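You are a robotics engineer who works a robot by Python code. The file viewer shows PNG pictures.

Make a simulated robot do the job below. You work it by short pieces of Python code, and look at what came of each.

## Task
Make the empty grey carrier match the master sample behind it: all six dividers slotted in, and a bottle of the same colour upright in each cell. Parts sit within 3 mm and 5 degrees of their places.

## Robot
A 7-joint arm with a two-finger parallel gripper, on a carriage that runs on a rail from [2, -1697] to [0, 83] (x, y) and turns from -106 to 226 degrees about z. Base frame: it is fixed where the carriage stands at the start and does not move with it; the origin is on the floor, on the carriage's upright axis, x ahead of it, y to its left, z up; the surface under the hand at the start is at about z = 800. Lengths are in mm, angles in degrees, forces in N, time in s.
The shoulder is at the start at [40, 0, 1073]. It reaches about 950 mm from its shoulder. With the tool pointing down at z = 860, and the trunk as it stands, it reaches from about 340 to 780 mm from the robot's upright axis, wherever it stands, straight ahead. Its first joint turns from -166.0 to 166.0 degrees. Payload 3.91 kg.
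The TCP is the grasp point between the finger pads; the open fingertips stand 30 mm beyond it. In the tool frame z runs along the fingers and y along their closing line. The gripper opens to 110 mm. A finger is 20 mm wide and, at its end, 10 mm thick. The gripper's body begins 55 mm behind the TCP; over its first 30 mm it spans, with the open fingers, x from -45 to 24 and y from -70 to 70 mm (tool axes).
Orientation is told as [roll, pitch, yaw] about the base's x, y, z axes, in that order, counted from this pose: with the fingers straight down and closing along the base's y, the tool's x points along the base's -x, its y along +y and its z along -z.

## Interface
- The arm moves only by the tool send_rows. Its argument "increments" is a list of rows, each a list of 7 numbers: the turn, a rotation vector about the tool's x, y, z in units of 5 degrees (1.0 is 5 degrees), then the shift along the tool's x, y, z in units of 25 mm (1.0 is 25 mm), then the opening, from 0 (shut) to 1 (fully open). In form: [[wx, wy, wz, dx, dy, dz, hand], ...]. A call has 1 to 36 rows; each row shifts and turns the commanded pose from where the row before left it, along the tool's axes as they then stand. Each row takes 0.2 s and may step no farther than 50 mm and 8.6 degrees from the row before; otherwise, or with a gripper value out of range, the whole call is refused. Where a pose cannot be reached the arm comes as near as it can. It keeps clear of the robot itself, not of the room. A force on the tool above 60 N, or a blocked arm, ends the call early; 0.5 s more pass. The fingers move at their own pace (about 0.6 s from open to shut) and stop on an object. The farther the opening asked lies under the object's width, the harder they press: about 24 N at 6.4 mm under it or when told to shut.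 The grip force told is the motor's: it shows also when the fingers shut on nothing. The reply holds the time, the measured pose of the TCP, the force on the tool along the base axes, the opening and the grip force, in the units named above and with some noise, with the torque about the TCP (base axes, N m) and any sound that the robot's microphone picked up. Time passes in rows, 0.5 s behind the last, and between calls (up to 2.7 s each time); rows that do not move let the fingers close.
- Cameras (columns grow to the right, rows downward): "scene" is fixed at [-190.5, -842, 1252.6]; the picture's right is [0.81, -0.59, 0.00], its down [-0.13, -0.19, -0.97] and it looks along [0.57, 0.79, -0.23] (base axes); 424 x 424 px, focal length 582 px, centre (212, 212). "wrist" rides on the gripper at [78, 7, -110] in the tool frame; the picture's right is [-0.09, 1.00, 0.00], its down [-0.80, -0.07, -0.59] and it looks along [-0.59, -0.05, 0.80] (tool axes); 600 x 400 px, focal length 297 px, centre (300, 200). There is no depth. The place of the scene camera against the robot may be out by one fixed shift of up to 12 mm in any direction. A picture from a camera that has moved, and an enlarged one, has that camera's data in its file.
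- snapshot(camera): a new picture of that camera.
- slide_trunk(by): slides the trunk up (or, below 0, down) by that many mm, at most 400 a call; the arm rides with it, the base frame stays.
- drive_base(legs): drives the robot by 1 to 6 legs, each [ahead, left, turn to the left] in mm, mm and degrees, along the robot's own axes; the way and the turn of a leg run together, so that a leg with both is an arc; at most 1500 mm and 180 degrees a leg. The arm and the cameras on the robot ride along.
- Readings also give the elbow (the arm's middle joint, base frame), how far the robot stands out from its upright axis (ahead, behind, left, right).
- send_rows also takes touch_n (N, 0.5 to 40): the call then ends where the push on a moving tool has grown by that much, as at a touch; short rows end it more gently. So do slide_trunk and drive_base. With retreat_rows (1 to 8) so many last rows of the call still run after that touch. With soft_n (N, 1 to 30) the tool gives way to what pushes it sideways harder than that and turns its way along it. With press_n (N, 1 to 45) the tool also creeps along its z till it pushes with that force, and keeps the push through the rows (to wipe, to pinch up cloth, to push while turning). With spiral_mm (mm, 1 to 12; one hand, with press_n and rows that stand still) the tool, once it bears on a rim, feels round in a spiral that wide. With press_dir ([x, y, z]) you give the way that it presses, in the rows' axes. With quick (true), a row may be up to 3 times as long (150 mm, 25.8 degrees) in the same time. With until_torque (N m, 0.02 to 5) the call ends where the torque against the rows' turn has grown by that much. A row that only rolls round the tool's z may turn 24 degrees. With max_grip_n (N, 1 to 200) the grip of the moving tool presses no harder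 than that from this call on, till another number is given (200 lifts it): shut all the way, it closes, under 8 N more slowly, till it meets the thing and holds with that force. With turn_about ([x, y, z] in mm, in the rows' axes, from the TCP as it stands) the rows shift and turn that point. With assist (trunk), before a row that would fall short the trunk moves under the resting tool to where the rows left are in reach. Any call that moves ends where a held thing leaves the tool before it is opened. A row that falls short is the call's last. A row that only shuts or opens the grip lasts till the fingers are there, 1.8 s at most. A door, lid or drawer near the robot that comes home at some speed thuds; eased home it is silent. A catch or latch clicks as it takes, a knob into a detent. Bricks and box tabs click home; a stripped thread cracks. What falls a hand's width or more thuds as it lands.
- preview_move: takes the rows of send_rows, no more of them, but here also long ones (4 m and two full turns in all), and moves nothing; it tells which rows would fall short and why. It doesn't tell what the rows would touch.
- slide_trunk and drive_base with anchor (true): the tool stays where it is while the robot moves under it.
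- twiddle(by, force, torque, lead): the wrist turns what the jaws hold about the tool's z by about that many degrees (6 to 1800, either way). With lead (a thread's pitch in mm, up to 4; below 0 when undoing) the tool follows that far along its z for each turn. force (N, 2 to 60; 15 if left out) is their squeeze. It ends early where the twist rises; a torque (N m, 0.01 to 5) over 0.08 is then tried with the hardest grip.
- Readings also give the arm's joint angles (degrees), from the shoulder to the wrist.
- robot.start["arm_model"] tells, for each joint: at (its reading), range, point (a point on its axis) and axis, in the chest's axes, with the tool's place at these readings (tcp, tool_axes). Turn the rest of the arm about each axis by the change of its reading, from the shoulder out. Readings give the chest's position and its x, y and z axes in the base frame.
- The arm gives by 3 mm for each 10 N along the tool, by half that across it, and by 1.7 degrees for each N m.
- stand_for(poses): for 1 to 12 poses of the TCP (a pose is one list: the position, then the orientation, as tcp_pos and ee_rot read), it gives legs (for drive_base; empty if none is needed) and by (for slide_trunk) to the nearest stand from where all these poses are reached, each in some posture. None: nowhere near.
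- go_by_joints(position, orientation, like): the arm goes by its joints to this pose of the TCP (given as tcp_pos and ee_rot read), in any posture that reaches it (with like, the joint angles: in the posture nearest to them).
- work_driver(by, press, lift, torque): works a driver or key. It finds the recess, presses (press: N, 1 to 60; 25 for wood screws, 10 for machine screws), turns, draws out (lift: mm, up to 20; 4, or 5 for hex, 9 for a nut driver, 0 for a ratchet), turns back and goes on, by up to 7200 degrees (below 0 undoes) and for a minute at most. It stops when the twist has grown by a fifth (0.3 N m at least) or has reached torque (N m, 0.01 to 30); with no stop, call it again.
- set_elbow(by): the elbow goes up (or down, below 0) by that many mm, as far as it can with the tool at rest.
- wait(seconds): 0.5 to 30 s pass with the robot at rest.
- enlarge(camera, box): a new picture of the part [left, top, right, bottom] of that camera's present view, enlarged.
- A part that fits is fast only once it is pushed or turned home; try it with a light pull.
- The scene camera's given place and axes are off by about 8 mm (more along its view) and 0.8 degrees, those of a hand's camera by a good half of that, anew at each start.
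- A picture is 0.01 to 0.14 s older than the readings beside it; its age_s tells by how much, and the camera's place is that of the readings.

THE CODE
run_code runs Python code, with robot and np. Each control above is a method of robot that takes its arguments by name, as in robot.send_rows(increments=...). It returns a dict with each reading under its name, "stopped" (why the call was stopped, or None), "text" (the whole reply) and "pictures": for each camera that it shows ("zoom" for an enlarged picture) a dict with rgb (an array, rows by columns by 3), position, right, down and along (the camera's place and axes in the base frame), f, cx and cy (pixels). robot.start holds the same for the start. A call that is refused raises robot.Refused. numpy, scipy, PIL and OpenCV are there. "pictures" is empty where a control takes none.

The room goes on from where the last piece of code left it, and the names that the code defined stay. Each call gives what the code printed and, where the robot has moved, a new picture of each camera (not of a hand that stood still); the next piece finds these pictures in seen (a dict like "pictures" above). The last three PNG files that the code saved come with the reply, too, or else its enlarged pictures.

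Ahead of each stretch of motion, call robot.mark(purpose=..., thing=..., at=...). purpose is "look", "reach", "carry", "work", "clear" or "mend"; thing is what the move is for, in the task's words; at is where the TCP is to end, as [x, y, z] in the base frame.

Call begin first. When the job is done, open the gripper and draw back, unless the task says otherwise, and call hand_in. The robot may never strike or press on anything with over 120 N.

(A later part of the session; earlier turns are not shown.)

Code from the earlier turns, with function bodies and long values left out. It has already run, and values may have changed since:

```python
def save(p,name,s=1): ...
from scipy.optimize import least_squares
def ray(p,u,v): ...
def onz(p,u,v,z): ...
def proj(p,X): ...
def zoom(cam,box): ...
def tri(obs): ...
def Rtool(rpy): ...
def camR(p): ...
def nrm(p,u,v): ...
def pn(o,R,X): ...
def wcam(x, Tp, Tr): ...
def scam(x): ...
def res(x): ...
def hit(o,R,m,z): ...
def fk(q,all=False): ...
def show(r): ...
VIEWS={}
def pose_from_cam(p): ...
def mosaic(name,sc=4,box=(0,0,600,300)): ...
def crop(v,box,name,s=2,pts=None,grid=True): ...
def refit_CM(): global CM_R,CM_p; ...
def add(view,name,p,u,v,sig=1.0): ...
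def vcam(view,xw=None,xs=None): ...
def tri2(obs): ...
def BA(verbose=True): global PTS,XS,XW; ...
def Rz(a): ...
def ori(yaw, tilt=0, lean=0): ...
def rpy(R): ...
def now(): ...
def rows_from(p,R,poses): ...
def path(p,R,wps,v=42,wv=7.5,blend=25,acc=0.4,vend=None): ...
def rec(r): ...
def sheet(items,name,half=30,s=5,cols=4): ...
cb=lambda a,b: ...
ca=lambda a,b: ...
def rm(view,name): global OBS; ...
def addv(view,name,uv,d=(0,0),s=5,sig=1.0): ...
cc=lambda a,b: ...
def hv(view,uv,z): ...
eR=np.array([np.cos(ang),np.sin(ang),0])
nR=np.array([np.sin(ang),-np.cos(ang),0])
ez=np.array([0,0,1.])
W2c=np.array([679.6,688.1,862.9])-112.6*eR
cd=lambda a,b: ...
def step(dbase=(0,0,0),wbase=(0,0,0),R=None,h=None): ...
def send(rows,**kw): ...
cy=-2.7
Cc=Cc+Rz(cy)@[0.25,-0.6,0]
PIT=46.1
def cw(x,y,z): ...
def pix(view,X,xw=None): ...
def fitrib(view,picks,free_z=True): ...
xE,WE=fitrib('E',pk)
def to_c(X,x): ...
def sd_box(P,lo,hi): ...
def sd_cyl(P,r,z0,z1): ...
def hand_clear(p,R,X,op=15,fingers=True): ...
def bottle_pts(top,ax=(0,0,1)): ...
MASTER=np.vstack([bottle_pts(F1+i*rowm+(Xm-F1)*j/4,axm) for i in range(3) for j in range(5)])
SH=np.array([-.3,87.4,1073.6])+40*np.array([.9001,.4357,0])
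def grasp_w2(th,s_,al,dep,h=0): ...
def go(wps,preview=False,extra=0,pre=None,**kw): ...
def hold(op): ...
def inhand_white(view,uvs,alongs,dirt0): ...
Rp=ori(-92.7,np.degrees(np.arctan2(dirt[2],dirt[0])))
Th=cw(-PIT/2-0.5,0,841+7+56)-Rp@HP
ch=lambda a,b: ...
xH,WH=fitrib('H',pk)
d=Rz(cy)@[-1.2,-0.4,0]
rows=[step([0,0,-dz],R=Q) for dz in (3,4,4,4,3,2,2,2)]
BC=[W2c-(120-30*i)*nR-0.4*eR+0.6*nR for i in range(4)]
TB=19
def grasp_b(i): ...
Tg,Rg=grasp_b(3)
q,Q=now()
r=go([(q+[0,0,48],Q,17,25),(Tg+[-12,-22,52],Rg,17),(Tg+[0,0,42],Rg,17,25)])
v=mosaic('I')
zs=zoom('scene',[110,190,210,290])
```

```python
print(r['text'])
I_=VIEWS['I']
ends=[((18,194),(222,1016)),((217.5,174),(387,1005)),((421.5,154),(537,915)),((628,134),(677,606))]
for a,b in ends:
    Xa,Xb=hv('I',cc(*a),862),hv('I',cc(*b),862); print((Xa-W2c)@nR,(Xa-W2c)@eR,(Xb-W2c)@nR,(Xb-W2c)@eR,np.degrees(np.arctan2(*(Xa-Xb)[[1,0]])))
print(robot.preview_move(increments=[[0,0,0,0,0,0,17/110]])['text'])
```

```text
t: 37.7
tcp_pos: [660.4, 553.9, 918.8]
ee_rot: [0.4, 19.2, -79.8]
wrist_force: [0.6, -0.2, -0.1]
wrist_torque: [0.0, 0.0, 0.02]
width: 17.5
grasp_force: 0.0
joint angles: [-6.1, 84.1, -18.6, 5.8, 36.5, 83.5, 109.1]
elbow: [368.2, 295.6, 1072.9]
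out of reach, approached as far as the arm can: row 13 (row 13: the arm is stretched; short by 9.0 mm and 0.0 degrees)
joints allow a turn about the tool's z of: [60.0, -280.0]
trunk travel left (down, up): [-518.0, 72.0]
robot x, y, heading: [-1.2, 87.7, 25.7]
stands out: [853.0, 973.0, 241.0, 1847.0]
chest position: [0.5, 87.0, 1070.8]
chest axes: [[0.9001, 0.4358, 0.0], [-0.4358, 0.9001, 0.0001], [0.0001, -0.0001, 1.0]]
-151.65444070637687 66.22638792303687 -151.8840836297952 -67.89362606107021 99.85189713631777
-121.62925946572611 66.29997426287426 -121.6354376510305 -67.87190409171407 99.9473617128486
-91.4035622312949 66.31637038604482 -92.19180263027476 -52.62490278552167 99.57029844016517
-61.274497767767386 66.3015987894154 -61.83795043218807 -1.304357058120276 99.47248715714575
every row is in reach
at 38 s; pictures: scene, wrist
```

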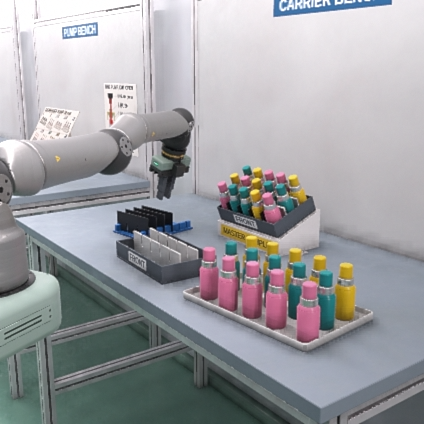

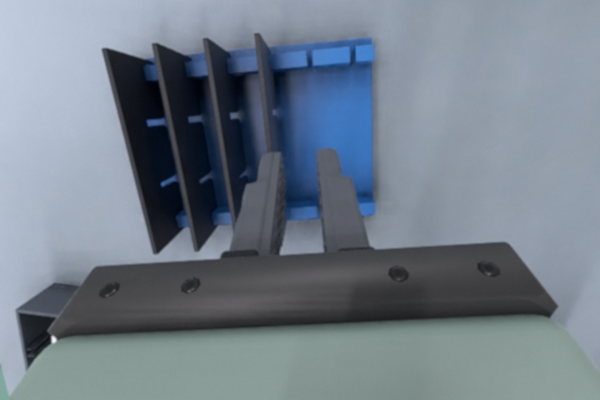

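```python
BC=[W2c+(-151.0+30*i)*nR-0.6*eR for i in range(4)]
for b in BC: b[2]=862
Tg,Rg=grasp_b(3); print(Tg,np.linalg.norm(Tg-205*Rg[:,2]-SH))
wps=[(Tg+[0,0,40],Rg,17,14)]
p=go(wps,preview=True)
if 'every row' in p['text']:
    robot.mark(purpose='reach',thing='first black short divider',at=Tg.tolist())
    r=go(wps); print(r['joint angles'],r['elbow'])
    v=mosaic('J',box=(0,0,450,300)); crop(v,(400,0,1700,1100),'a.png',1.0)
```

```text
[640.25 559.4  871.37] 728.5661464656107
4 every row is in reach
t 38.8 tcp [640.4, 557.3, 911.9] rot [0.1, 19.1, -80.1] F [0.1, -0.2, -0.4] Tq [0.04, -0.03, 0.0] w 17.5 g 0.0 stopped None
  rows 4 cam-pose [639.21 556.79 911.02] [ -0.07  19.13 -80.01] err [-1.04 -2.61 -0.35] [0.12 0.09 0.06] []
[-10.4, 70.2, -14.0, 35.8, 33.1, 70.0, 102.0] [341.5, 317.1, 1162.7]
J 1186.5 [639.21 556.79 911.02] [ -0.07  19.13 -80.01]
at 39 s; pictures: scene, wrist, a.png
```

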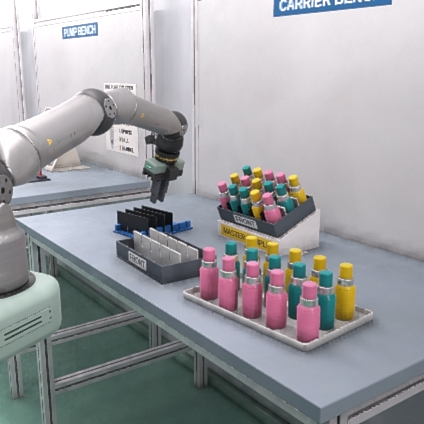

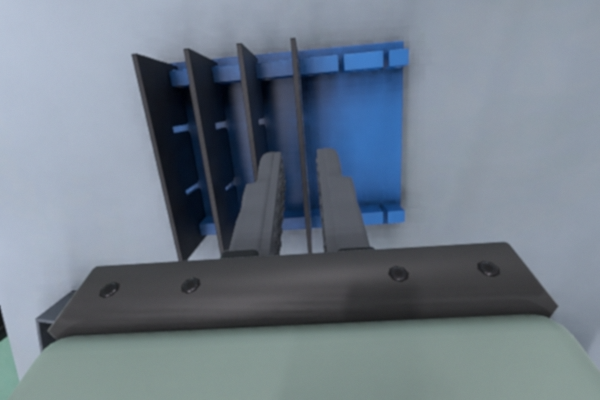

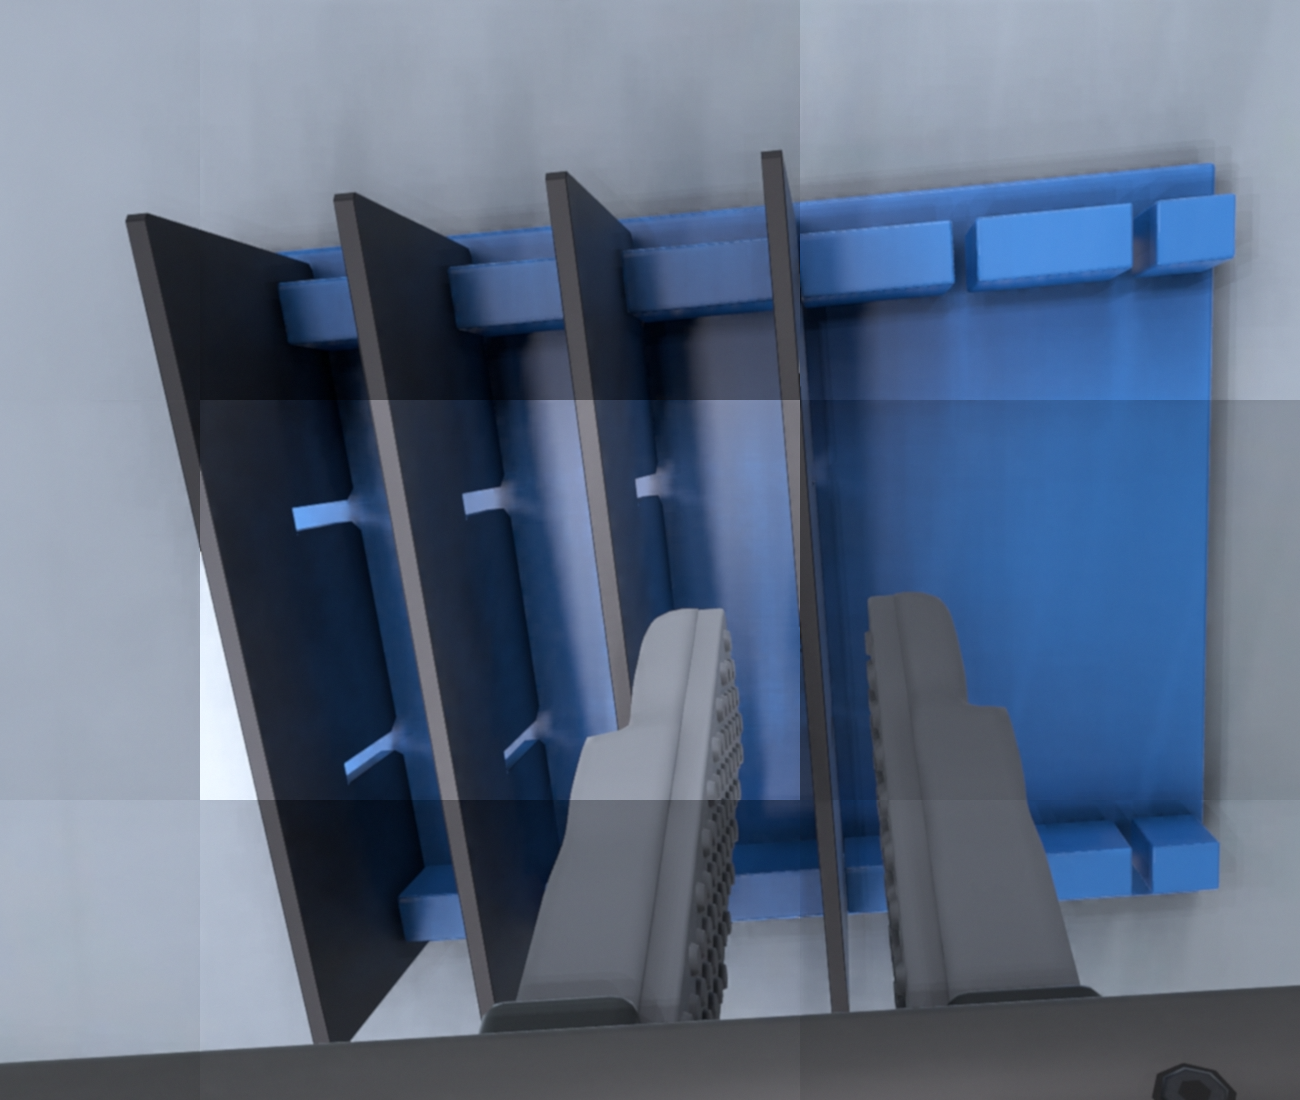

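```python
J=VIEWS['J']
sheet([(I_,cc(18,194),'b1 far'),(I_,cc(222,1016),'b1 near'),(I_,cc(217.5,174),'b2 far'),(I_,cc(387,1005),'b2 near'),(J,cc(772,153),'b4 far'),(J,cc(839,1000),'b4'),(J,cc(821,750),'b4'),(J,cc(792,420),'b4')],'b.png',half=20,s=7)
def pick_black(view,far,near):
    Xa,Xb=hv(view,cc(*far),862),hv(view,cc(*near),862); d=(Xa-Xb)/np.linalg.norm(Xa-Xb); c=Xa-67.1*d
    print('centre',c,(c-W2c)@nR,(c-W2c)@eR,'heading',np.degrees(np.arctan2(d[1],d[0]))); return c,d
c,d=pick_black('J',(772,153),(839,1000))
q,Q=now(); Tg=c+3*eR-19*ez-30*Q[:,2]; print(Tg-q)
r=go([(Tg,Q,15,16)],acc=.5)
r=send([hold(0),hold(0)])
v=mosaic('J2',box=(150,0,450,300)); crop(v,(600,0,1800,1100),'a.png',1.0)
```

```text
centre [638.11 566.86 862.  ] -61.81119908145469 0.34962000935755033 heading 99.94148912494484
[  0.13   3.34 -39.68]
t 40.1 tcp [639.3, 558.3, 873.3] rot [0.1, 19.1, -80.1] F [1.5, 0.8, 0.6] Tq [0.03, -0.01, 0.01] w 15.7 g 0.1 stopped None
  rows 4 cam-pose [639.37 557.81 873.59] [ -0.11  19.19 -80.21] err [ 0.03 -2.33  2.24] [ 0.05  0.05 -0.19] []
t 40.8 tcp [639.7, 558.3, 873.3] rot [0.2, 19.1, -80.1] F [1.3, 0.7, 0.3] Tq [0.02, -0.04, -0.01] w 1.8 g 24.3 stopped None
  cam-pose [639.22 559.39 873.49] [  0.09  19.15 -80.14] ['mean force: [0.65, -0.09, 0.0]']
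J2 1186.5 [639.22 559.39 873.49] [  0.09  19.15 -80.14]
at 41 s; pictures: scene, wrist, b.png, a.png
```

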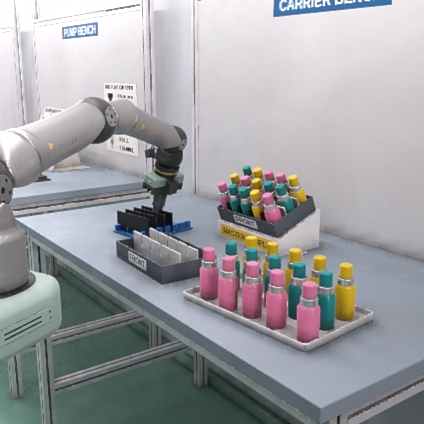

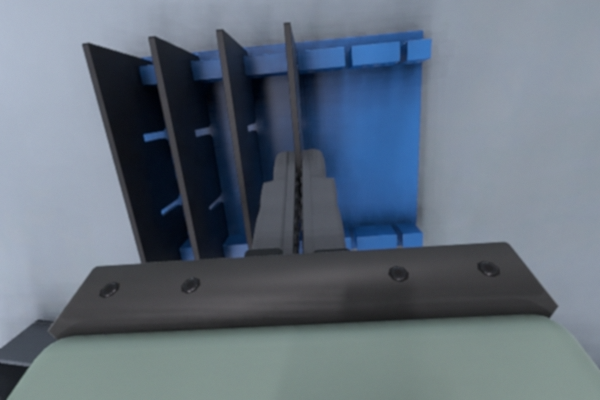

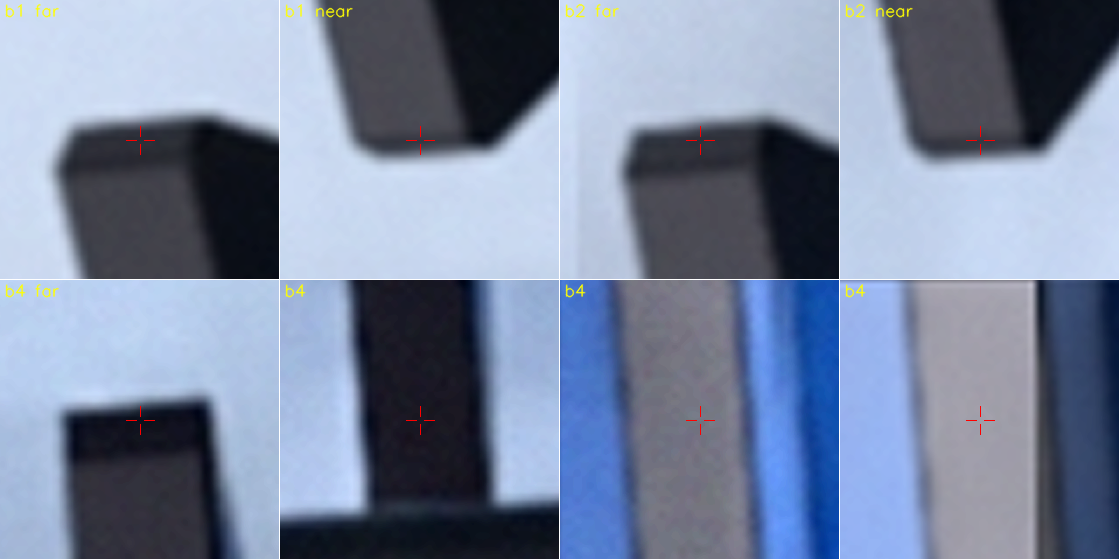

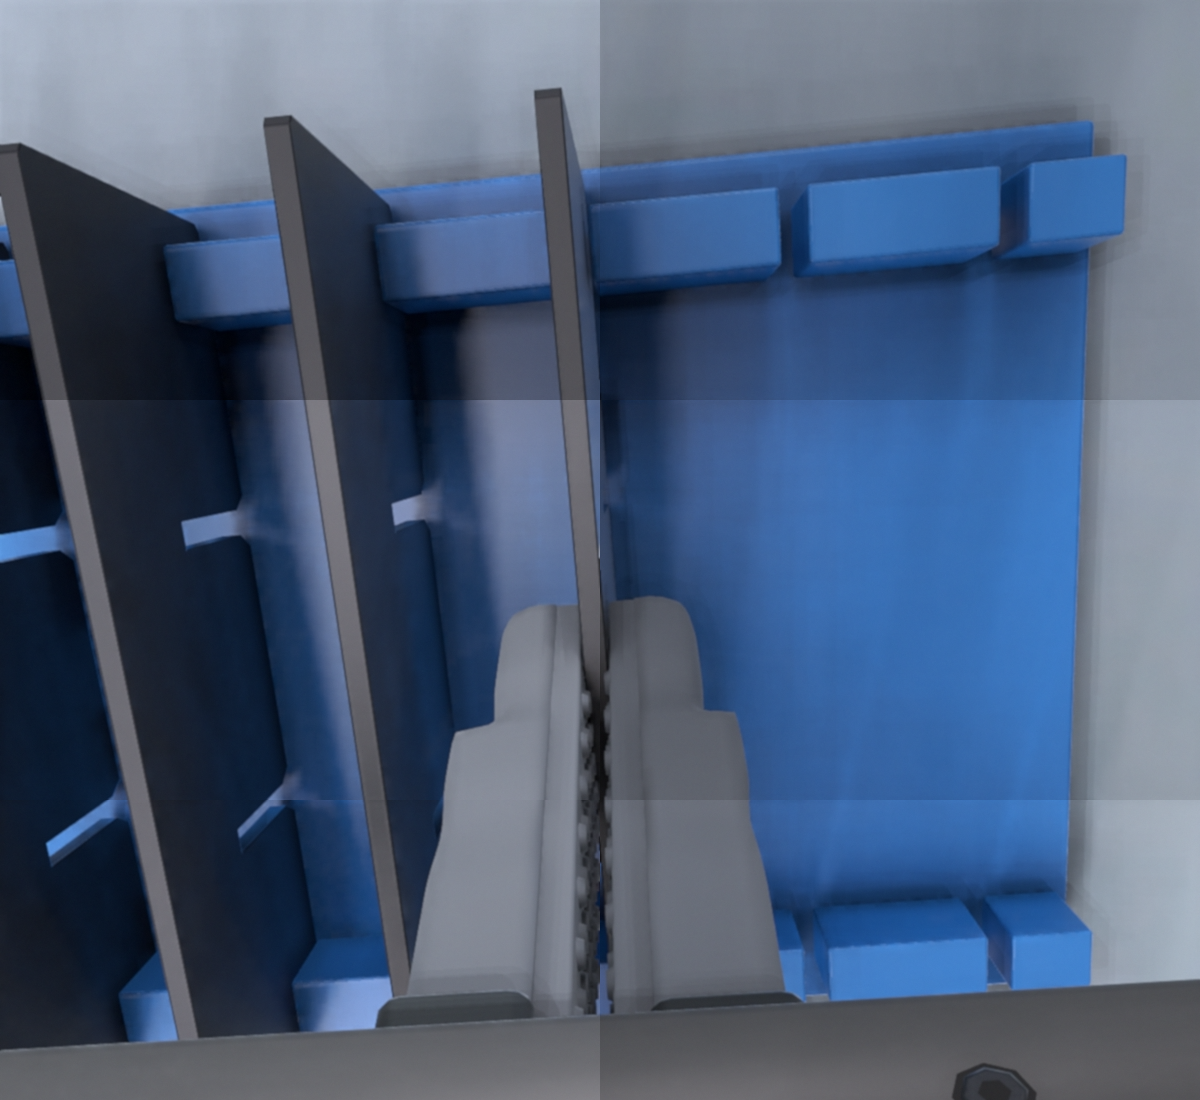

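```python
def inhand_black(view,far,nb=None,npitch=1,z=862.0):
    v=VIEWS[view]
    if nb is not None:
        o=vcam(view)[0]; dd=abs((hv(view,far,z)-hv(view,nb,z))@nR); z=o[2]-(o[2]-z)*30*npitch/dd; print('top z',z)
    X=hv(view,far,z)-66.5*eR; HP=v['Tr'].T@(X-v['Tp']); d=v['Tr'].T@eR; print('in hand',HP,d); d[1]=0
    return HP,d/np.linalg.norm(d)
HP,dirt=inhand_black('J2',cd(548.5,97.5),cd(7,153.5),2)
def carry_black(slot,lift=70):
    global Rp,Th
    Rp=ori(-2.75,np.degrees(np.arctan2(dirt[2],dirt[0]))); hp=HP*[1,0,1]
    Th=cw(-1.0,(1.5-slot)*PIT-0.7,860.5+8+56)-Rp@hp
    q,Q=now(); up=q+[0,0,lift]; mid=Th+0.12*(up-Th); mid[2]=up[2]
    robot.mark(purpose='carry',thing='black short divider',at=(Th-[0,0,64]).tolist())
    return go([(q+[0,0,22],Q,0,13),(up,Q,0,30),(mid,Rp,0,40),(Th,Rp,0,20)],blend=16)
r=carry_black(0); print(r['joint angles'])
v=mosaic('K'); crop(v,(400,0,2000,1100),'a.png',0.85)
zs=zoom('scene',[115,185,205,275]); save(zs,'b.png',2.4)
```

```text
top z 861.617082097222
in hand [ 4.35  0.08 14.08] [ 0.94 -0.    0.33]
t 44.6 tcp [506.2, 357.7, 936.8] rot [0.0, 19.5, -2.4] F [0.4, 0.0, -0.1] Tq [0.01, 0.02, 0.0] w 1.8 g 23.9 stopped None
  rows 17 cam-pose [506.4  356.86 937.12] [-0.07 19.44 -2.5 ] err [ 0.06 -0.54  0.75] [-0.05  0.29  0.27] []
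[-1.6, 43.0, -3.8, 84.9, 11.8, 70.1, 20.9]
K 1186.5 [506.4  356.86 937.12] [-0.07 19.44 -2.5 ]
at 45 s; pictures: scene, wrist, a.png, b.png
```

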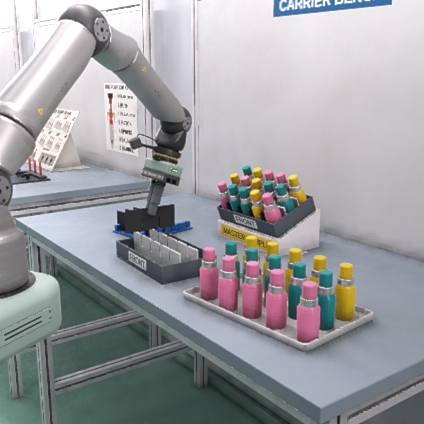

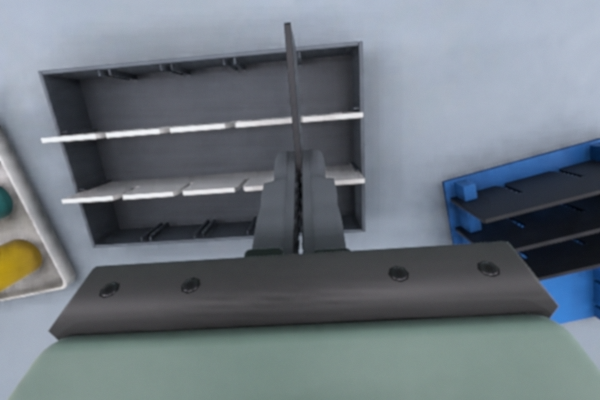

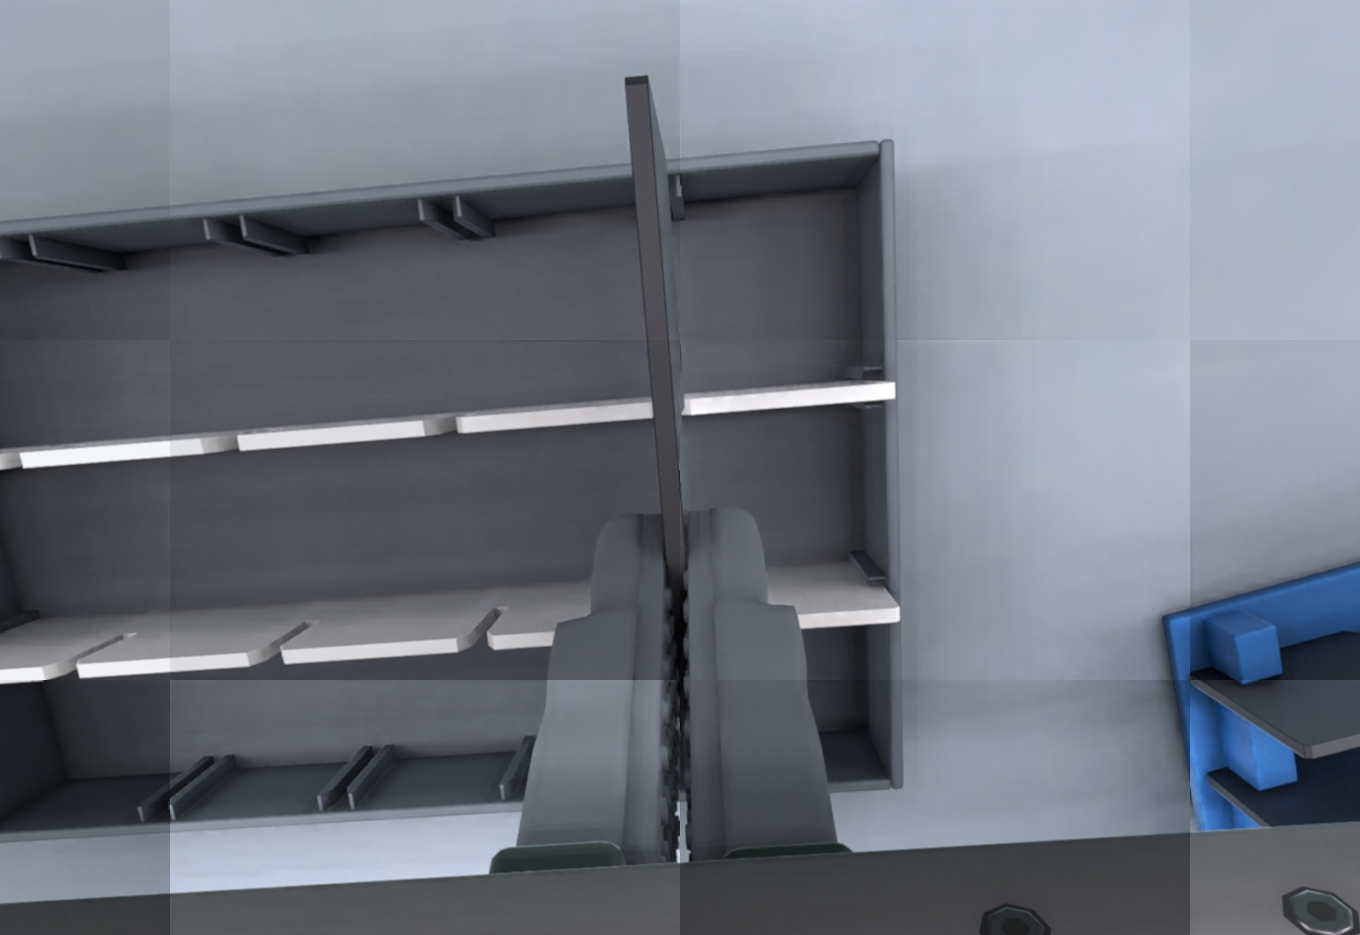

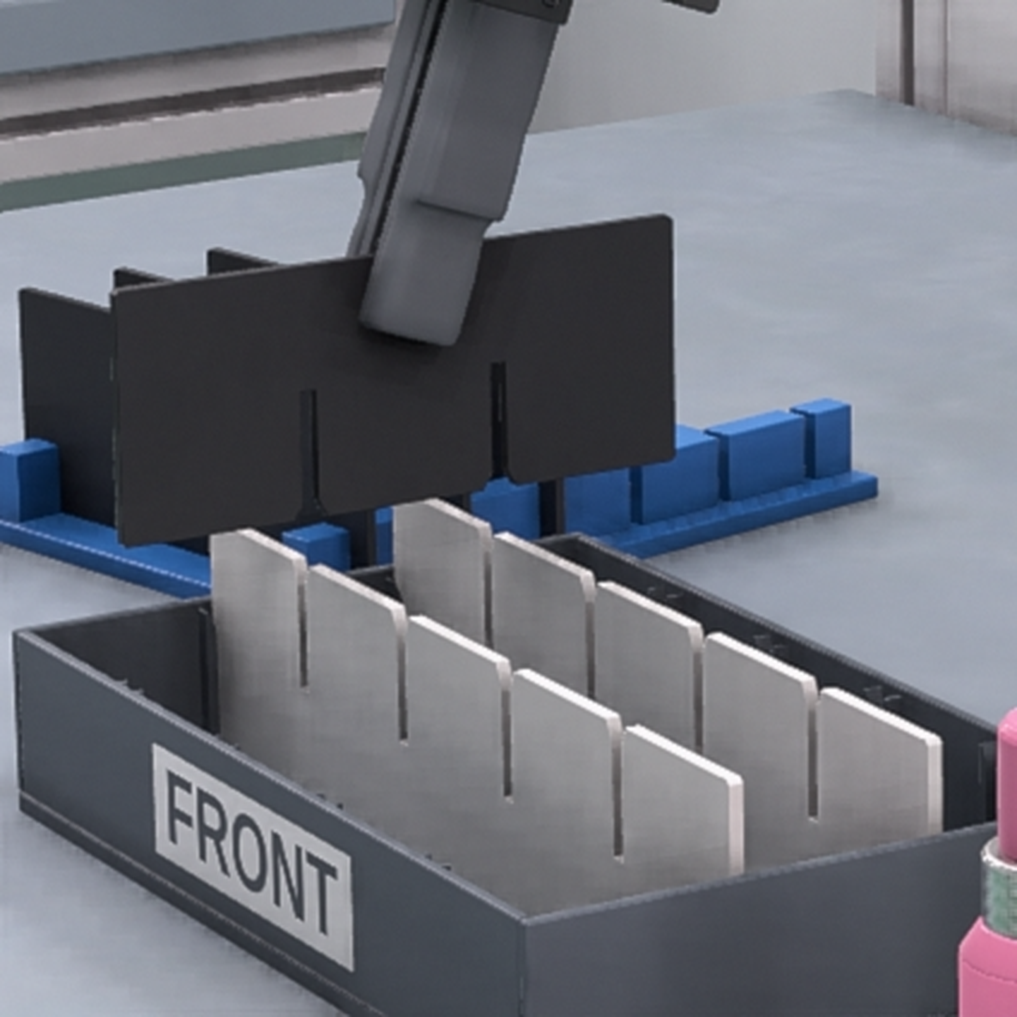

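```python
from scipy.ndimage import map_coordinates,gaussian_filter
RIMH=[71.2,117.45]
def fitrim(view,x0=None,free_size=False,win=14,dbg=None):
    v=VIEWS[view]; g=gaussian_filter(v['rgb'].astype(float).mean(2),0.8)
    base=[];nr=[]
    for sx,sy in((1,0),(-1,0),(0,1),(0,-1)):
        for t in np.linspace(-.95,.95,60 if sx else 40):
            base.append([sx if sx else t,sy if sy else t]); nr.append([sx,sy,0])
    base=np.array(base);nr=np.array(nr,float)
    def W(x,P): return np.r_[Cc[:2],0]+(x[:3]+P@Rz(x[3]).T)@Rz(cy).T
    def P3(x): return np.c_[base*(np.array(RIMH)+x[4:6]),np.full(len(base),841.)]
    x=np.zeros(6)
    if x0 is not None: x[:4]=x0[:4]
    o,R=vcam(view); oc=Rz(cy).T@(o-np.r_[Cc[:2],0])
    vis=((P3(x)-oc)*nr).sum(1)>3
    for w in (win,6,4):
        P=P3(x);u=pix(view,W(x,P)); tg=pix(view,W(x,P+np.c_[-nr[:,1],nr[:,0],nr[:,2]]))-u; tg/=np.linalg.norm(tg,axis=1)[:,None]
        n=np.c_[tg[:,1],-tg[:,0]]; n*=np.sign(((pix(view,W(x,P+nr))-u)*n).sum(1))[:,None]
        ss=np.arange(-w-2,w+2.01,.25); Q=u[:,None]+ss[None,:,None]*n[:,None]
        prof=map_coordinates(g,[Q[...,1]-.5,Q[...,0]-.5],order=1,mode='nearest'); gr=(prof[:,8:]-prof[:,:-8])/ (prof[:,8:]+20); k=gr.argmax(1); s_=ss[4:-4][k]
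        lim=1062-(u[:,0]-400)*0.056-20
        ok=vis&(gr.max(1)>.07)&(u[:,0]>20)&(u[:,0]<2380)&(u[:,1]>8)&(u[:,1]<lim)&(np.abs(s_)<w)&(prof[np.arange(len(k)),np.minimum(k+12,len(ss)-1)]>120)
        m=u+s_[:,None]*n
        f=lambda y: np.r_[((pix(view,W(y,P3(y)))-m)*n).sum(1)[ok],y[4:6]*(0.01 if free_size else 100),y[2]*(100 if free_size else .3),y[:2]*.01]
        S=least_squares(f,x,loss='cauchy',f_scale=.8); x=S.x
    rr=S.fun[:-5]; inl=np.abs(rr)<1.5
    print(view,'rim: shift',x,'inliers per side',[int((inl&((nr[ok]==s).all(1))).sum()) for s in ([1,0,0],[-1,0,0],[0,1,0],[0,-1,0])],'rms',np.sqrt((rr[inl]**2).mean()).round(2))
    return x
xb=fitrim('B',free_size=True)
RIMH=[RIMH[0]+xb[4],RIMH[1]+xb[5]]
print(fitrim('E'),xE); print(fitrim('H'),xH)
K=VIEWS['K']; xK=fitrim('K')
def plate_report(view,x,half=67.5):
    v=VIEWS[view]; dn=np.cross(dirt,[0,1,0]); P=[to_c(v['Tp']+v['Tr']@(HP*[1,0,1]+a*dirt+56*dn),x) for a in (half,0,-half)]
    yaw=np.degrees(np.arctan2(P[2][1]-P[0][1],P[2][0]-P[0][0])); lean=np.degrees(np.arcsin(v['Tr'][2,1]))
    print('bottom edge front/mid/back',*P,'yaw',round(yaw,2),'lean',round(lean,2)); return P[1],yaw
plate_report('K',xK)
print('whites',[to_c(hv('K',ch(*u),860.5+xK[2]),xK) for u in [(894,390),(690,406),(458,425),(424,428),(899,615),(494,643),(457,646)]])
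print('far end in picture',ch(637,84.5),cd(548.5,97.5))
```

```text
B rim: shift [ 0.03 -1.5  -0.   -0.01 -2.56 -1.23] inliers per side [4, 14, 8, 2] rms 0.19
E rim: shift [ 1.93 -0.01  0.   -0.09  0.   -0.  ] inliers per side [29, 0, 0, 0] rms 0.23
[ 1.93 -0.01  0.   -0.09  0.   -0.  ] [-0.83 -0.41  1.17 -0.1 ]
H rim: shift [-1.74  0.02 -0.   -0.02 -0.   -0.  ] inliers per side [7, 0, 0, 0] rms 0.26
[-1.74  0.02 -0.   -0.02 -0.   -0.  ] [-1.97 -1.34  1.73 -0.05]
K rim: shift [-2.87 -1.62  0.54 -0.07 -0.    0.  ] inliers per side [22, 0, 28, 1] rms 0.33
bottom edge front/mid/back [-65.97  69.07 869.1 ] [  1.53  69.41 868.75] [ 69.03  69.75 868.41] yaw 0.29 lean -0.07
whites [array([-22.77, 112.02, 860.5 ]), array([-22.8 ,  71.56, 860.5 ]), array([-22.69,  24.52, 860.5 ]), array([-22.63,  17.53, 860.5 ]), array([ 23.01, 112.35, 860.5 ]), array([ 23.09,  25.83, 860.5 ]), array([ 23.19,  17.74, 860.5 ])]
far end in picture [1149.41   99.41] (1148.5, 97.5)
at 45 s; pictures: none, as the robot has not moved
```

```python
RIMH=[71.2,117.45]
def fitrim(view,x0=None,free_size=False,win=16,dbg=None):
    v=VIEWS[view]; g=gaussian_filter(v['rgb'].astype(float)[...,2],0.8)
    base=[];nr=[]
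    for sx,sy in((1,0),(-1,0),(0,1),(0,-1)):
        for t in np.linspace(-.95,.95,60 if sx else 40):
            base.append([sx if sx else t,sy if sy else t]); nr.append([sx,sy,0])
    base=np.array(base);nr=np.array(nr,float)
    def W(x,P): return np.r_[Cc[:2],0]+(x[:3]+P@Rz(x[3]).T)@Rz(cy).T
    def P3(x): return np.c_[base*(np.array(RIMH)+x[4:6]),np.full(len(base),841.)]
    x=np.zeros(6)
    if x0 is not None: x[:4]=x0[:4]
    o,R=vcam(view); oc=Rz(cy).T@(o-np.r_[Cc[:2],0])
    vis=((P3(x)-oc)*nr).sum(1)>3
    for w in (win,10,7):
        P=P3(x);u=pix(view,W(x,P)); tg=pix(view,W(x,P+np.c_[-nr[:,1],nr[:,0],nr[:,2]]))-u; tg/=np.linalg.norm(tg,axis=1)[:,None]
        n=np.c_[tg[:,1],-tg[:,0]]; n*=np.sign(((pix(view,W(x,P+nr))-u)*n).sum(1))[:,None]
        ss=np.arange(-w-2,w+6.01,.25); Q=u[:,None]+ss[None,:,None]*n[:,None]
        prof=map_coordinates(g,[Q[...,1]-.5,Q[...,0]-.5],order=1,mode='nearest')
        s_=np.full(len(u),99.)
        for i,pr in enumerate(prof):
            tb=pr[-12:].mean(); j=np.nonzero(pr<0.88*tb)[0]
            if len(j) and 14<j[-1]<len(pr)-16 and tb>140:
                j=j[-1]; gr=pr[j-10:j+12][4:]-pr[j-10:j+12][:-4]; k=gr.argmax()
                if gr[k]>3: s_[i]=ss[j-10+k+2]
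        lim=1062-(u[:,0]-400)*0.056-25
        ok=vis&(u[:,0]>25)&(u[:,0]<2375)&(u[:,1]>16)&(u[:,1]<lim)&(s_<50)
        m=u+s_[:,None]*n
        f=lambda y: np.r_[((pix(view,W(y,P3(y)))-m)*n).sum(1)[ok],y[4:6]*(0.01 if free_size else 100),y[2]*(100 if free_size else .3),y[:2]*.01]
        S=least_squares(f,x,loss='soft_l1' if w==win else 'cauchy',f_scale=.8); x=S.x
    rr=S.fun[:-5]; inl=np.abs(rr)<1.5
    print(view,'rim: shift',x,'inliers per side',[int((inl&((nr[ok]==s).all(1))).sum()) for s in ([1,0,0],[-1,0,0],[0,1,0],[0,-1,0])],'of',ok.sum(),'rms',np.sqrt((rr[inl]**2).mean()).round(2))
    return x
xb=fitrim('B',free_size=True)
RIMH=[RIMH[0]+xb[4],RIMH[1]+xb[5]]
print(fitrim('E'),xE); print(fitrim('H'),xH)
xK=fitrim('K'); plate_report('K',xK)
print('whites',[to_c(hv('K',ch(*u),860.5+xK[2]),xK) for u in [(894,390),(690,406),(458,425),(424,428),(899,615),(494,643),(457,646)]])
pk={k:ch(*u) for k,u in dict(f11=(420,210),f10=(457,207),f21=(206,229),f20=(243,226),f30=(31,247),b11=(503,789),b20=(351,799),b21=(320,801),b30=(173,809),b31=(141,811)).items()}
x2,_=fitrib('K',pk); plate_report('K',x2)
```

```text
B rim: shift [-0.   -0.08  0.   -0.04  0.17  0.19] inliers per side [26, 60, 39, 3] of 128 rms 0.26
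E rim: shift [-0.83 -0.06  0.22 -0.1   0.   -0.  ] inliers per side [27, 47, 9, 0] of 83 rms 0.24
[-0.83 -0.06  0.22 -0.1   0.   -0.  ] [-0.83 -0.41  1.17 -0.1 ]
H rim: shift [-1.79 -0.03  0.76 -0.09  0.   -0.  ] inliers per side [42, 45, 0, 0] of 87 rms 0.27
[-1.79 -0.03  0.76 -0.09  0.   -0.  ] [-1.97 -1.34  1.73 -0.05]
K rim: shift [-2.64 -2.98  0.15 -0.02 -0.    0.  ] inliers per side [39, 58, 22, 36] of 157 rms 0.27
bottom edge front/mid/back [-66.14  70.49 869.49] [  1.36  70.77 869.14] [ 68.86  71.04 868.8 ] yaw 0.23 lean -0.07
whites [array([-22.89, 113.47, 860.5 ]), array([-22.96,  72.93, 860.5 ]), array([-22.88,  25.81, 860.5 ]), array([-22.83,  18.8 , 860.5 ]), array([ 22.98, 113.76, 860.5 ]), array([ 22.98,  27.08, 860.5 ]), array([ 23.07,  18.97, 860.5 ])]
carrier as seen: shift [-2.97 -3.25 -0.09  0.06] res [ 0.1 -0.3 -1.  -0.7  1.2  0.6 -0.8  0.3  2.4 -1.6 -1.   0.3 -0.4 -0.3  0.6 -0.4 -1.4  1.2  1.5  1. ]
bottom edge front/mid/back [-65.71  70.84 869.72] [  1.78  71.03 869.38] [ 69.28  71.22 869.03] yaw 0.16 lean -0.07
at 45 s; pictures: none, as the robot has not moved
```

```python
def insert_black(P,yaw,slot,touch=7):
    q,Q=now(); d=Rz(cy)@[-P[0],(1.5-slot)*PIT-0.1-P[1],0]; tot=P[2]-804.5+3.5-2
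    dz=[3,4]+[5]*int((tot-14)//5); rest=tot-sum(dz); dz+=[rest*.4,rest*.3,rest*.3]
    rows=[step(d+[0,0,-2],wbase=[0,0,-yaw],R=Q)]+[step([0,0,-a],R=Rz(-yaw)@Q) for a in dz]
    r=send(rows,touch_n=touch); print('went down',q[2]-now()[0][2],'of',P[2]-804.5,'rows',len(rows)); return r
r=insert_black(np.array([1.45,70.8,869.1]),0.2,0)
zs=zoom('scene',[115,195,205,285]); save(zs,'b.png',2.4)
```

```text
t 48.5 tcp [506.1, 354.8, 872.4] rot [0.0, 19.3, -2.8] F [-0.3, 0.0, -0.1] Tq [0.03, -0.07, 0.03] w 1.8 g 24.2 stopped stopped in row 16: the force on the tool changed by as much as was asked; the commanded pose now lies on the row's line, as far along as the tool got
  cam-pose [506.9  354.67 871.96] [-0.02 19.37 -2.93] []
went down 65.1575854528362 of 64.60000000000002 rows 16
at 49 s; pictures: scene, wrist, b.png
```

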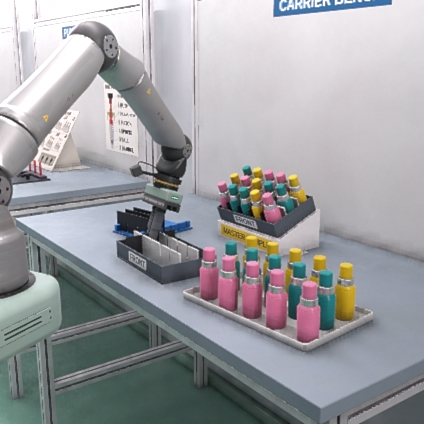

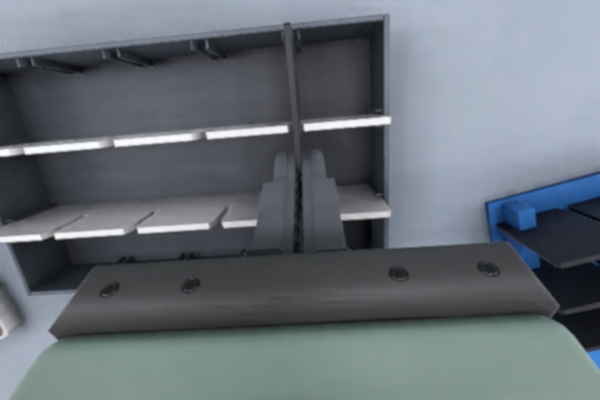

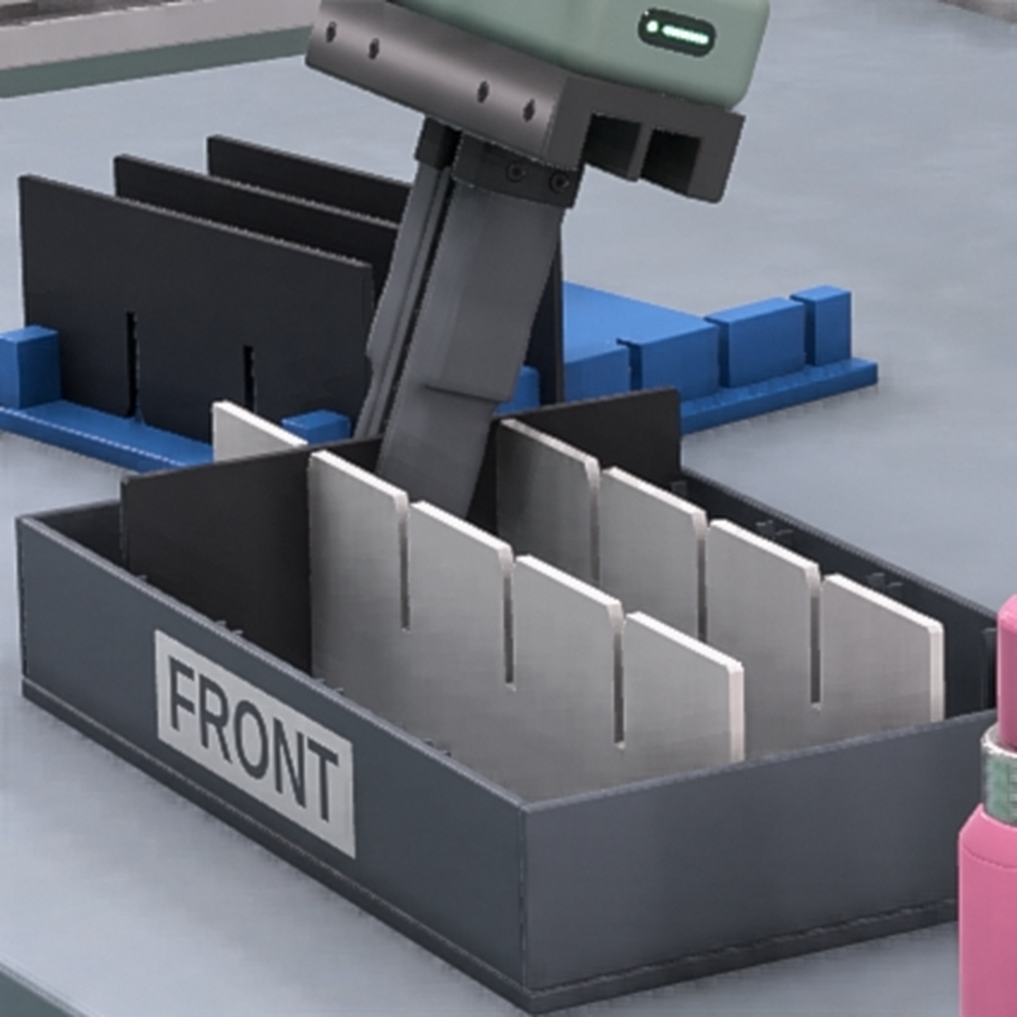

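```python
Cc=Cc+Rz(cy)@[-1.2,-1.6,0]
def to_black(i,name):
    Tg,Rg=grasp_b(i); q,Q=now()
    robot.mark(purpose='clear',thing='black divider just slotted in',at=(q+[0,0,45]).tolist())
    r=send([hold(17)])
    robot.mark(purpose='reach',thing='next black short divider',at=Tg.tolist())
    r=go([(q+[0,0,46],Q,17,25),(Tg+[-10,-18,48],Rg,17),(Tg+[0,0,40],Rg,17,22)])
    v=mosaic(name,box=(0,0,450,300)); crop(v,(400,0,1700,1100),'a.png',1.0)
    print('predicted',pix(name,BC[i]+67.1*eR)-[400,0],pix(name,BC[i]-55*eR)-[400,0])
to_black(2,'L')
```

```text
t 49.1 tcp [506.1, 354.7, 872.4] rot [0.0, 19.3, -2.8] F [0.0, -0.4, 0.4] Tq [0.04, 0.01, 0.01] w 16.9 g 0.1 stopped None
  cam-pose [506.83 354.57 871.97] [-0.02 19.35 -2.92] ['mean force: [-0.1, -0.01, 0.27]']
t 52.6 tcp [609.1, 554.1, 910.2] rot [0.0, 18.8, -80.1] F [-0.6, 0.4, -0.2] Tq [0.01, 0.0, -0.01] w 16.9 g 0.2 stopped None
  rows 15 cam-pose [607.93 553.88 910.26] [ -0.05  18.76 -80.25] err [-2.77 -0.34 -1.1 ] [-0.24  0.   -0.19] []
L 1186.5 [607.93 553.88 910.26] [ -0.05  18.76 -80.25]
predicted [786.48 175.48] [851.42 982.61]
at 53 s; pictures: scene, wrist, a.png
```

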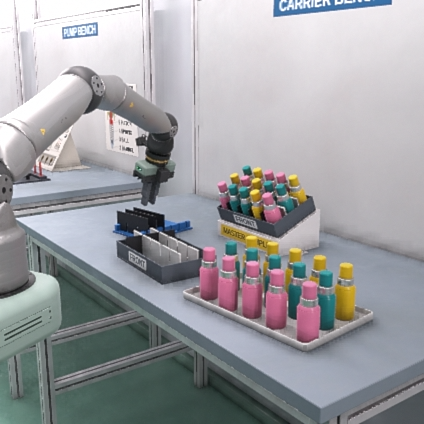

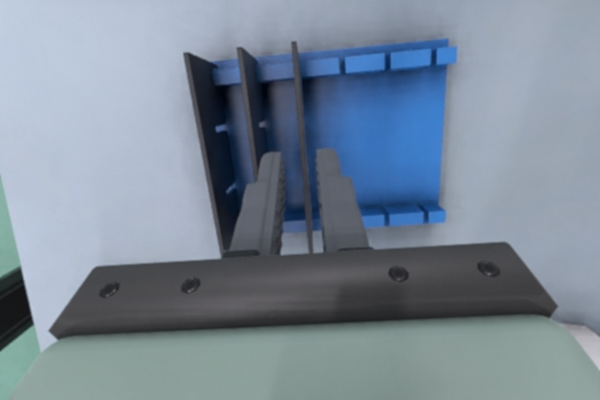

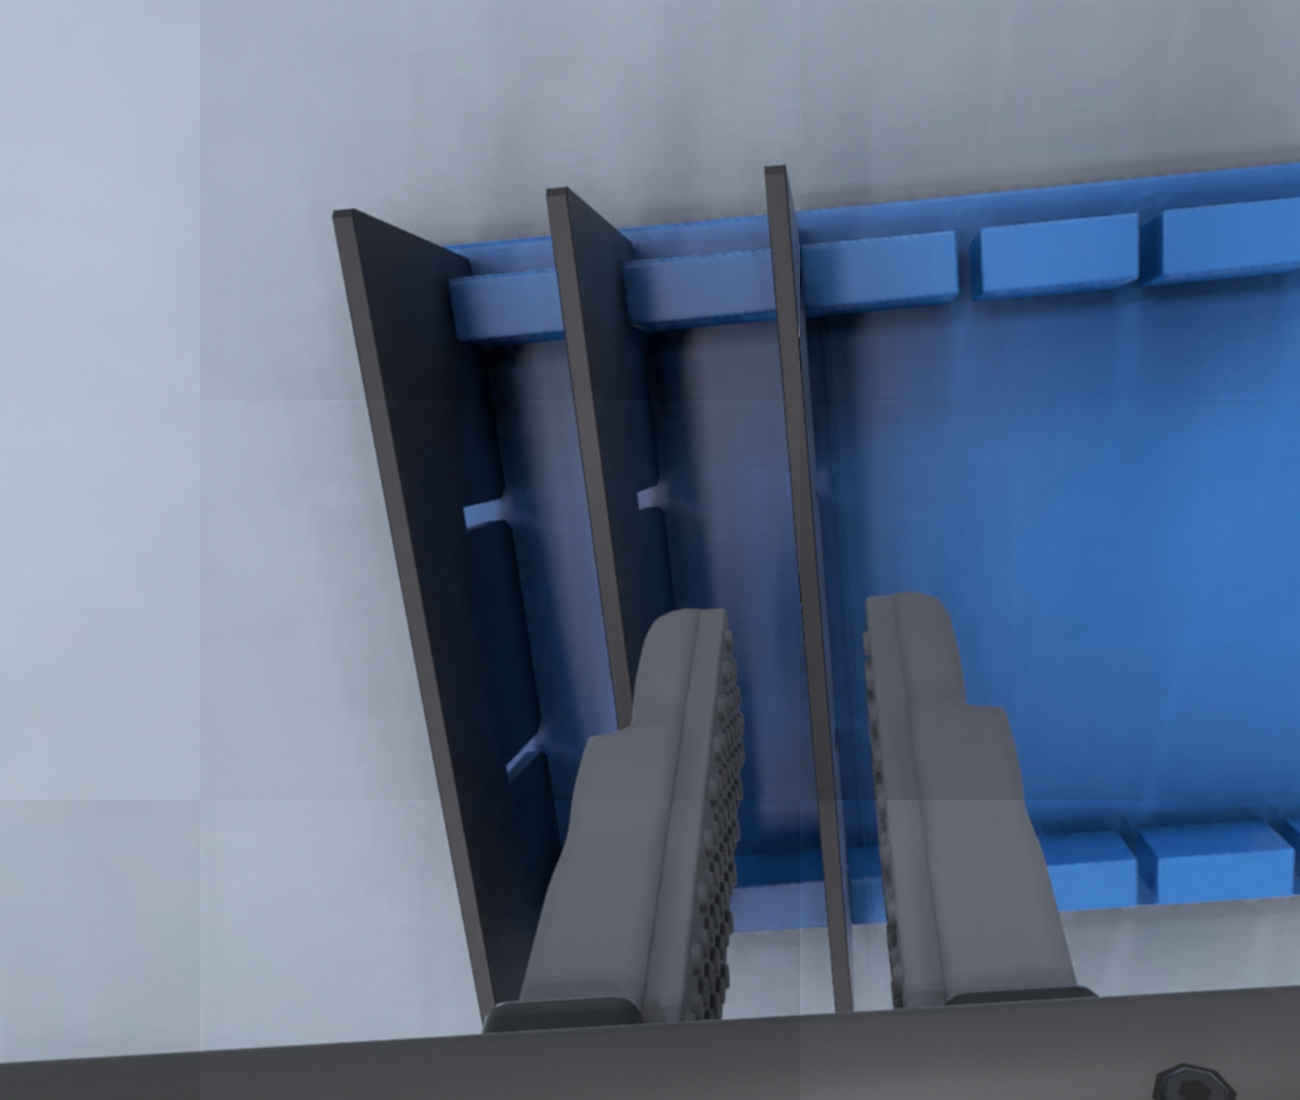

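```python
def take_black(view,far,near,name):
    c,d=pick_black(view,far,near); q,Q=now()
    dy=np.degrees(np.arctan2(d[1],d[0]))-180-rpy(Q)[2]; Q2=Rz(dy)@Q
    Tg=c+3*eR-19*ez-30*Q2[:,2]; print(Tg-q,dy)
    ps=path(q,Q,[(Tg,Q2,15,16)],acc=.5); rows=rows_from(q,Q,ps)+[hold(15),hold(0),hold(0)]
    r=send(rows)
    v=mosaic(name,box=(0,0,450,300)); crop(v,(400,0,1400,500),'a.png',1.3)
take_black('L',(775.5,168.5),(842.5,1000),'L2')
```

```text
centre [607.8  561.58 862.  ] -92.58519540319855 0.38875611867772214 heading 99.80656603408757
[  1.02   1.15 -38.86] 0.05719312782322561
t 54.3 tcp [610.0, 555.3, 872.3] rot [-0.2, 18.8, -80.2] F [-0.3, 0.6, 0.4] Tq [0.02, 0.07, 0.02] w 1.9 g 24.1 stopped None
  cam-pose [611.31 555.86 872.97] [ -0.21  18.78 -80.27] ['mean force: [-0.74, 0.43, 0.13]']
L2 1186.5 [611.31 555.86 872.97] [ -0.21  18.78 -80.27]
at 54 s; pictures: scene, wrist, a.png
```

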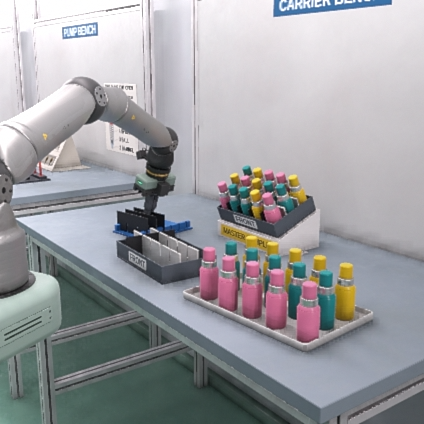

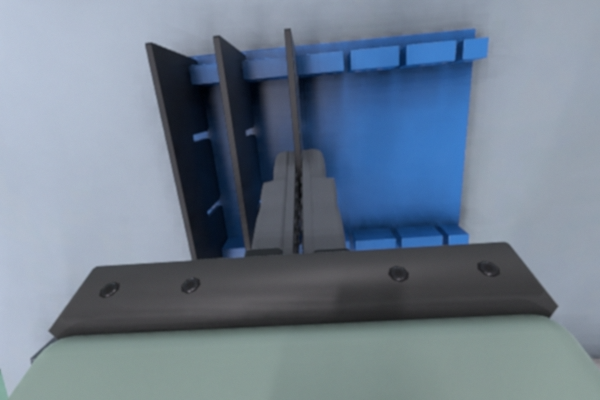

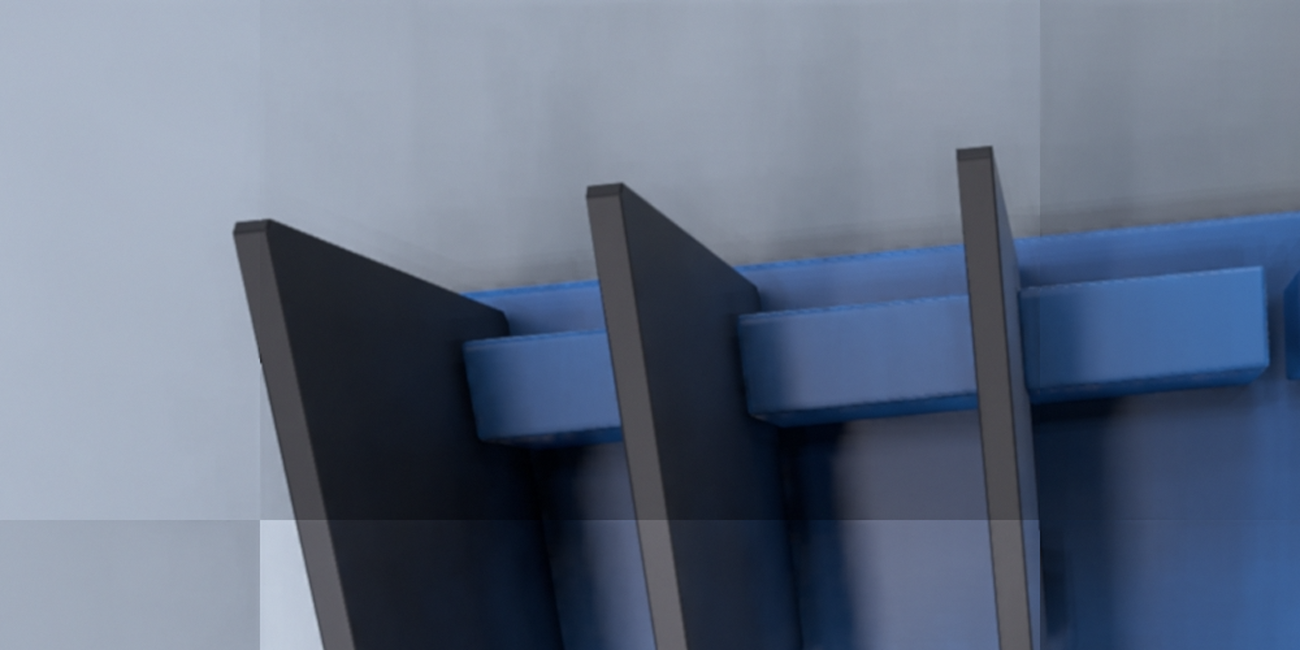

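```python
c3=lambda a,b:np.array([400+a/1.3,b/1.3])
o=vcam('L2')[0]; dd=abs((hv('L2',c3(605,198),862)-hv('L2',c3(250.5,234),862))@nR); zz_=o[2]-(o[2]-862)*30/dd; print(zz_)
HP,dirt=inhand_black('L2',c3(975,161),z=(zz_+862.3)/2)
r=carry_black(1)
def look_hover(name):
    v=mosaic(name); x=fitrim(name); P,yaw=plate_report(name,x)
    crop(v,(300,0,1900,1100),'a.png',0.8); zs=zoom('scene',[115,185,205,275]); save(zs,'b.png',2.2); return P,yaw
P,yaw=look_hover('M')
```

```text
864.7169081581062
in hand [ 2.16  0.17 10.73] [ 0.95 -0.    0.32]
t 58.2 tcp [497.9, 307.8, 931.3] rot [0.4, 18.6, -2.6] F [0.6, -0.1, -0.8] Tq [0.01, 0.0, -0.01] w 1.9 g 24.0 stopped None
  rows 17 cam-pose [499.91 306.68 933.14] [ 0.29 18.59 -2.64] err [ 0.25 -3.29 -0.82] [ 0.27 -0.2   0.01] []
M 1186.5 [499.91 306.68 933.14] [ 0.29 18.59 -2.64]
M rim: shift [ 0.33 -1.55  1.34 -0.11 -0.    0.  ] inliers per side [38, 58, 32, 31] of 159 rms 0.27
bottom edge front/mid/back [-68.25  20.86 866.1 ] [ -0.75  20.94 866.32] [ 66.75  21.03 866.54] yaw 0.07 lean 0.28
at 58 s; pictures: scene, wrist, a.png, b.png
```

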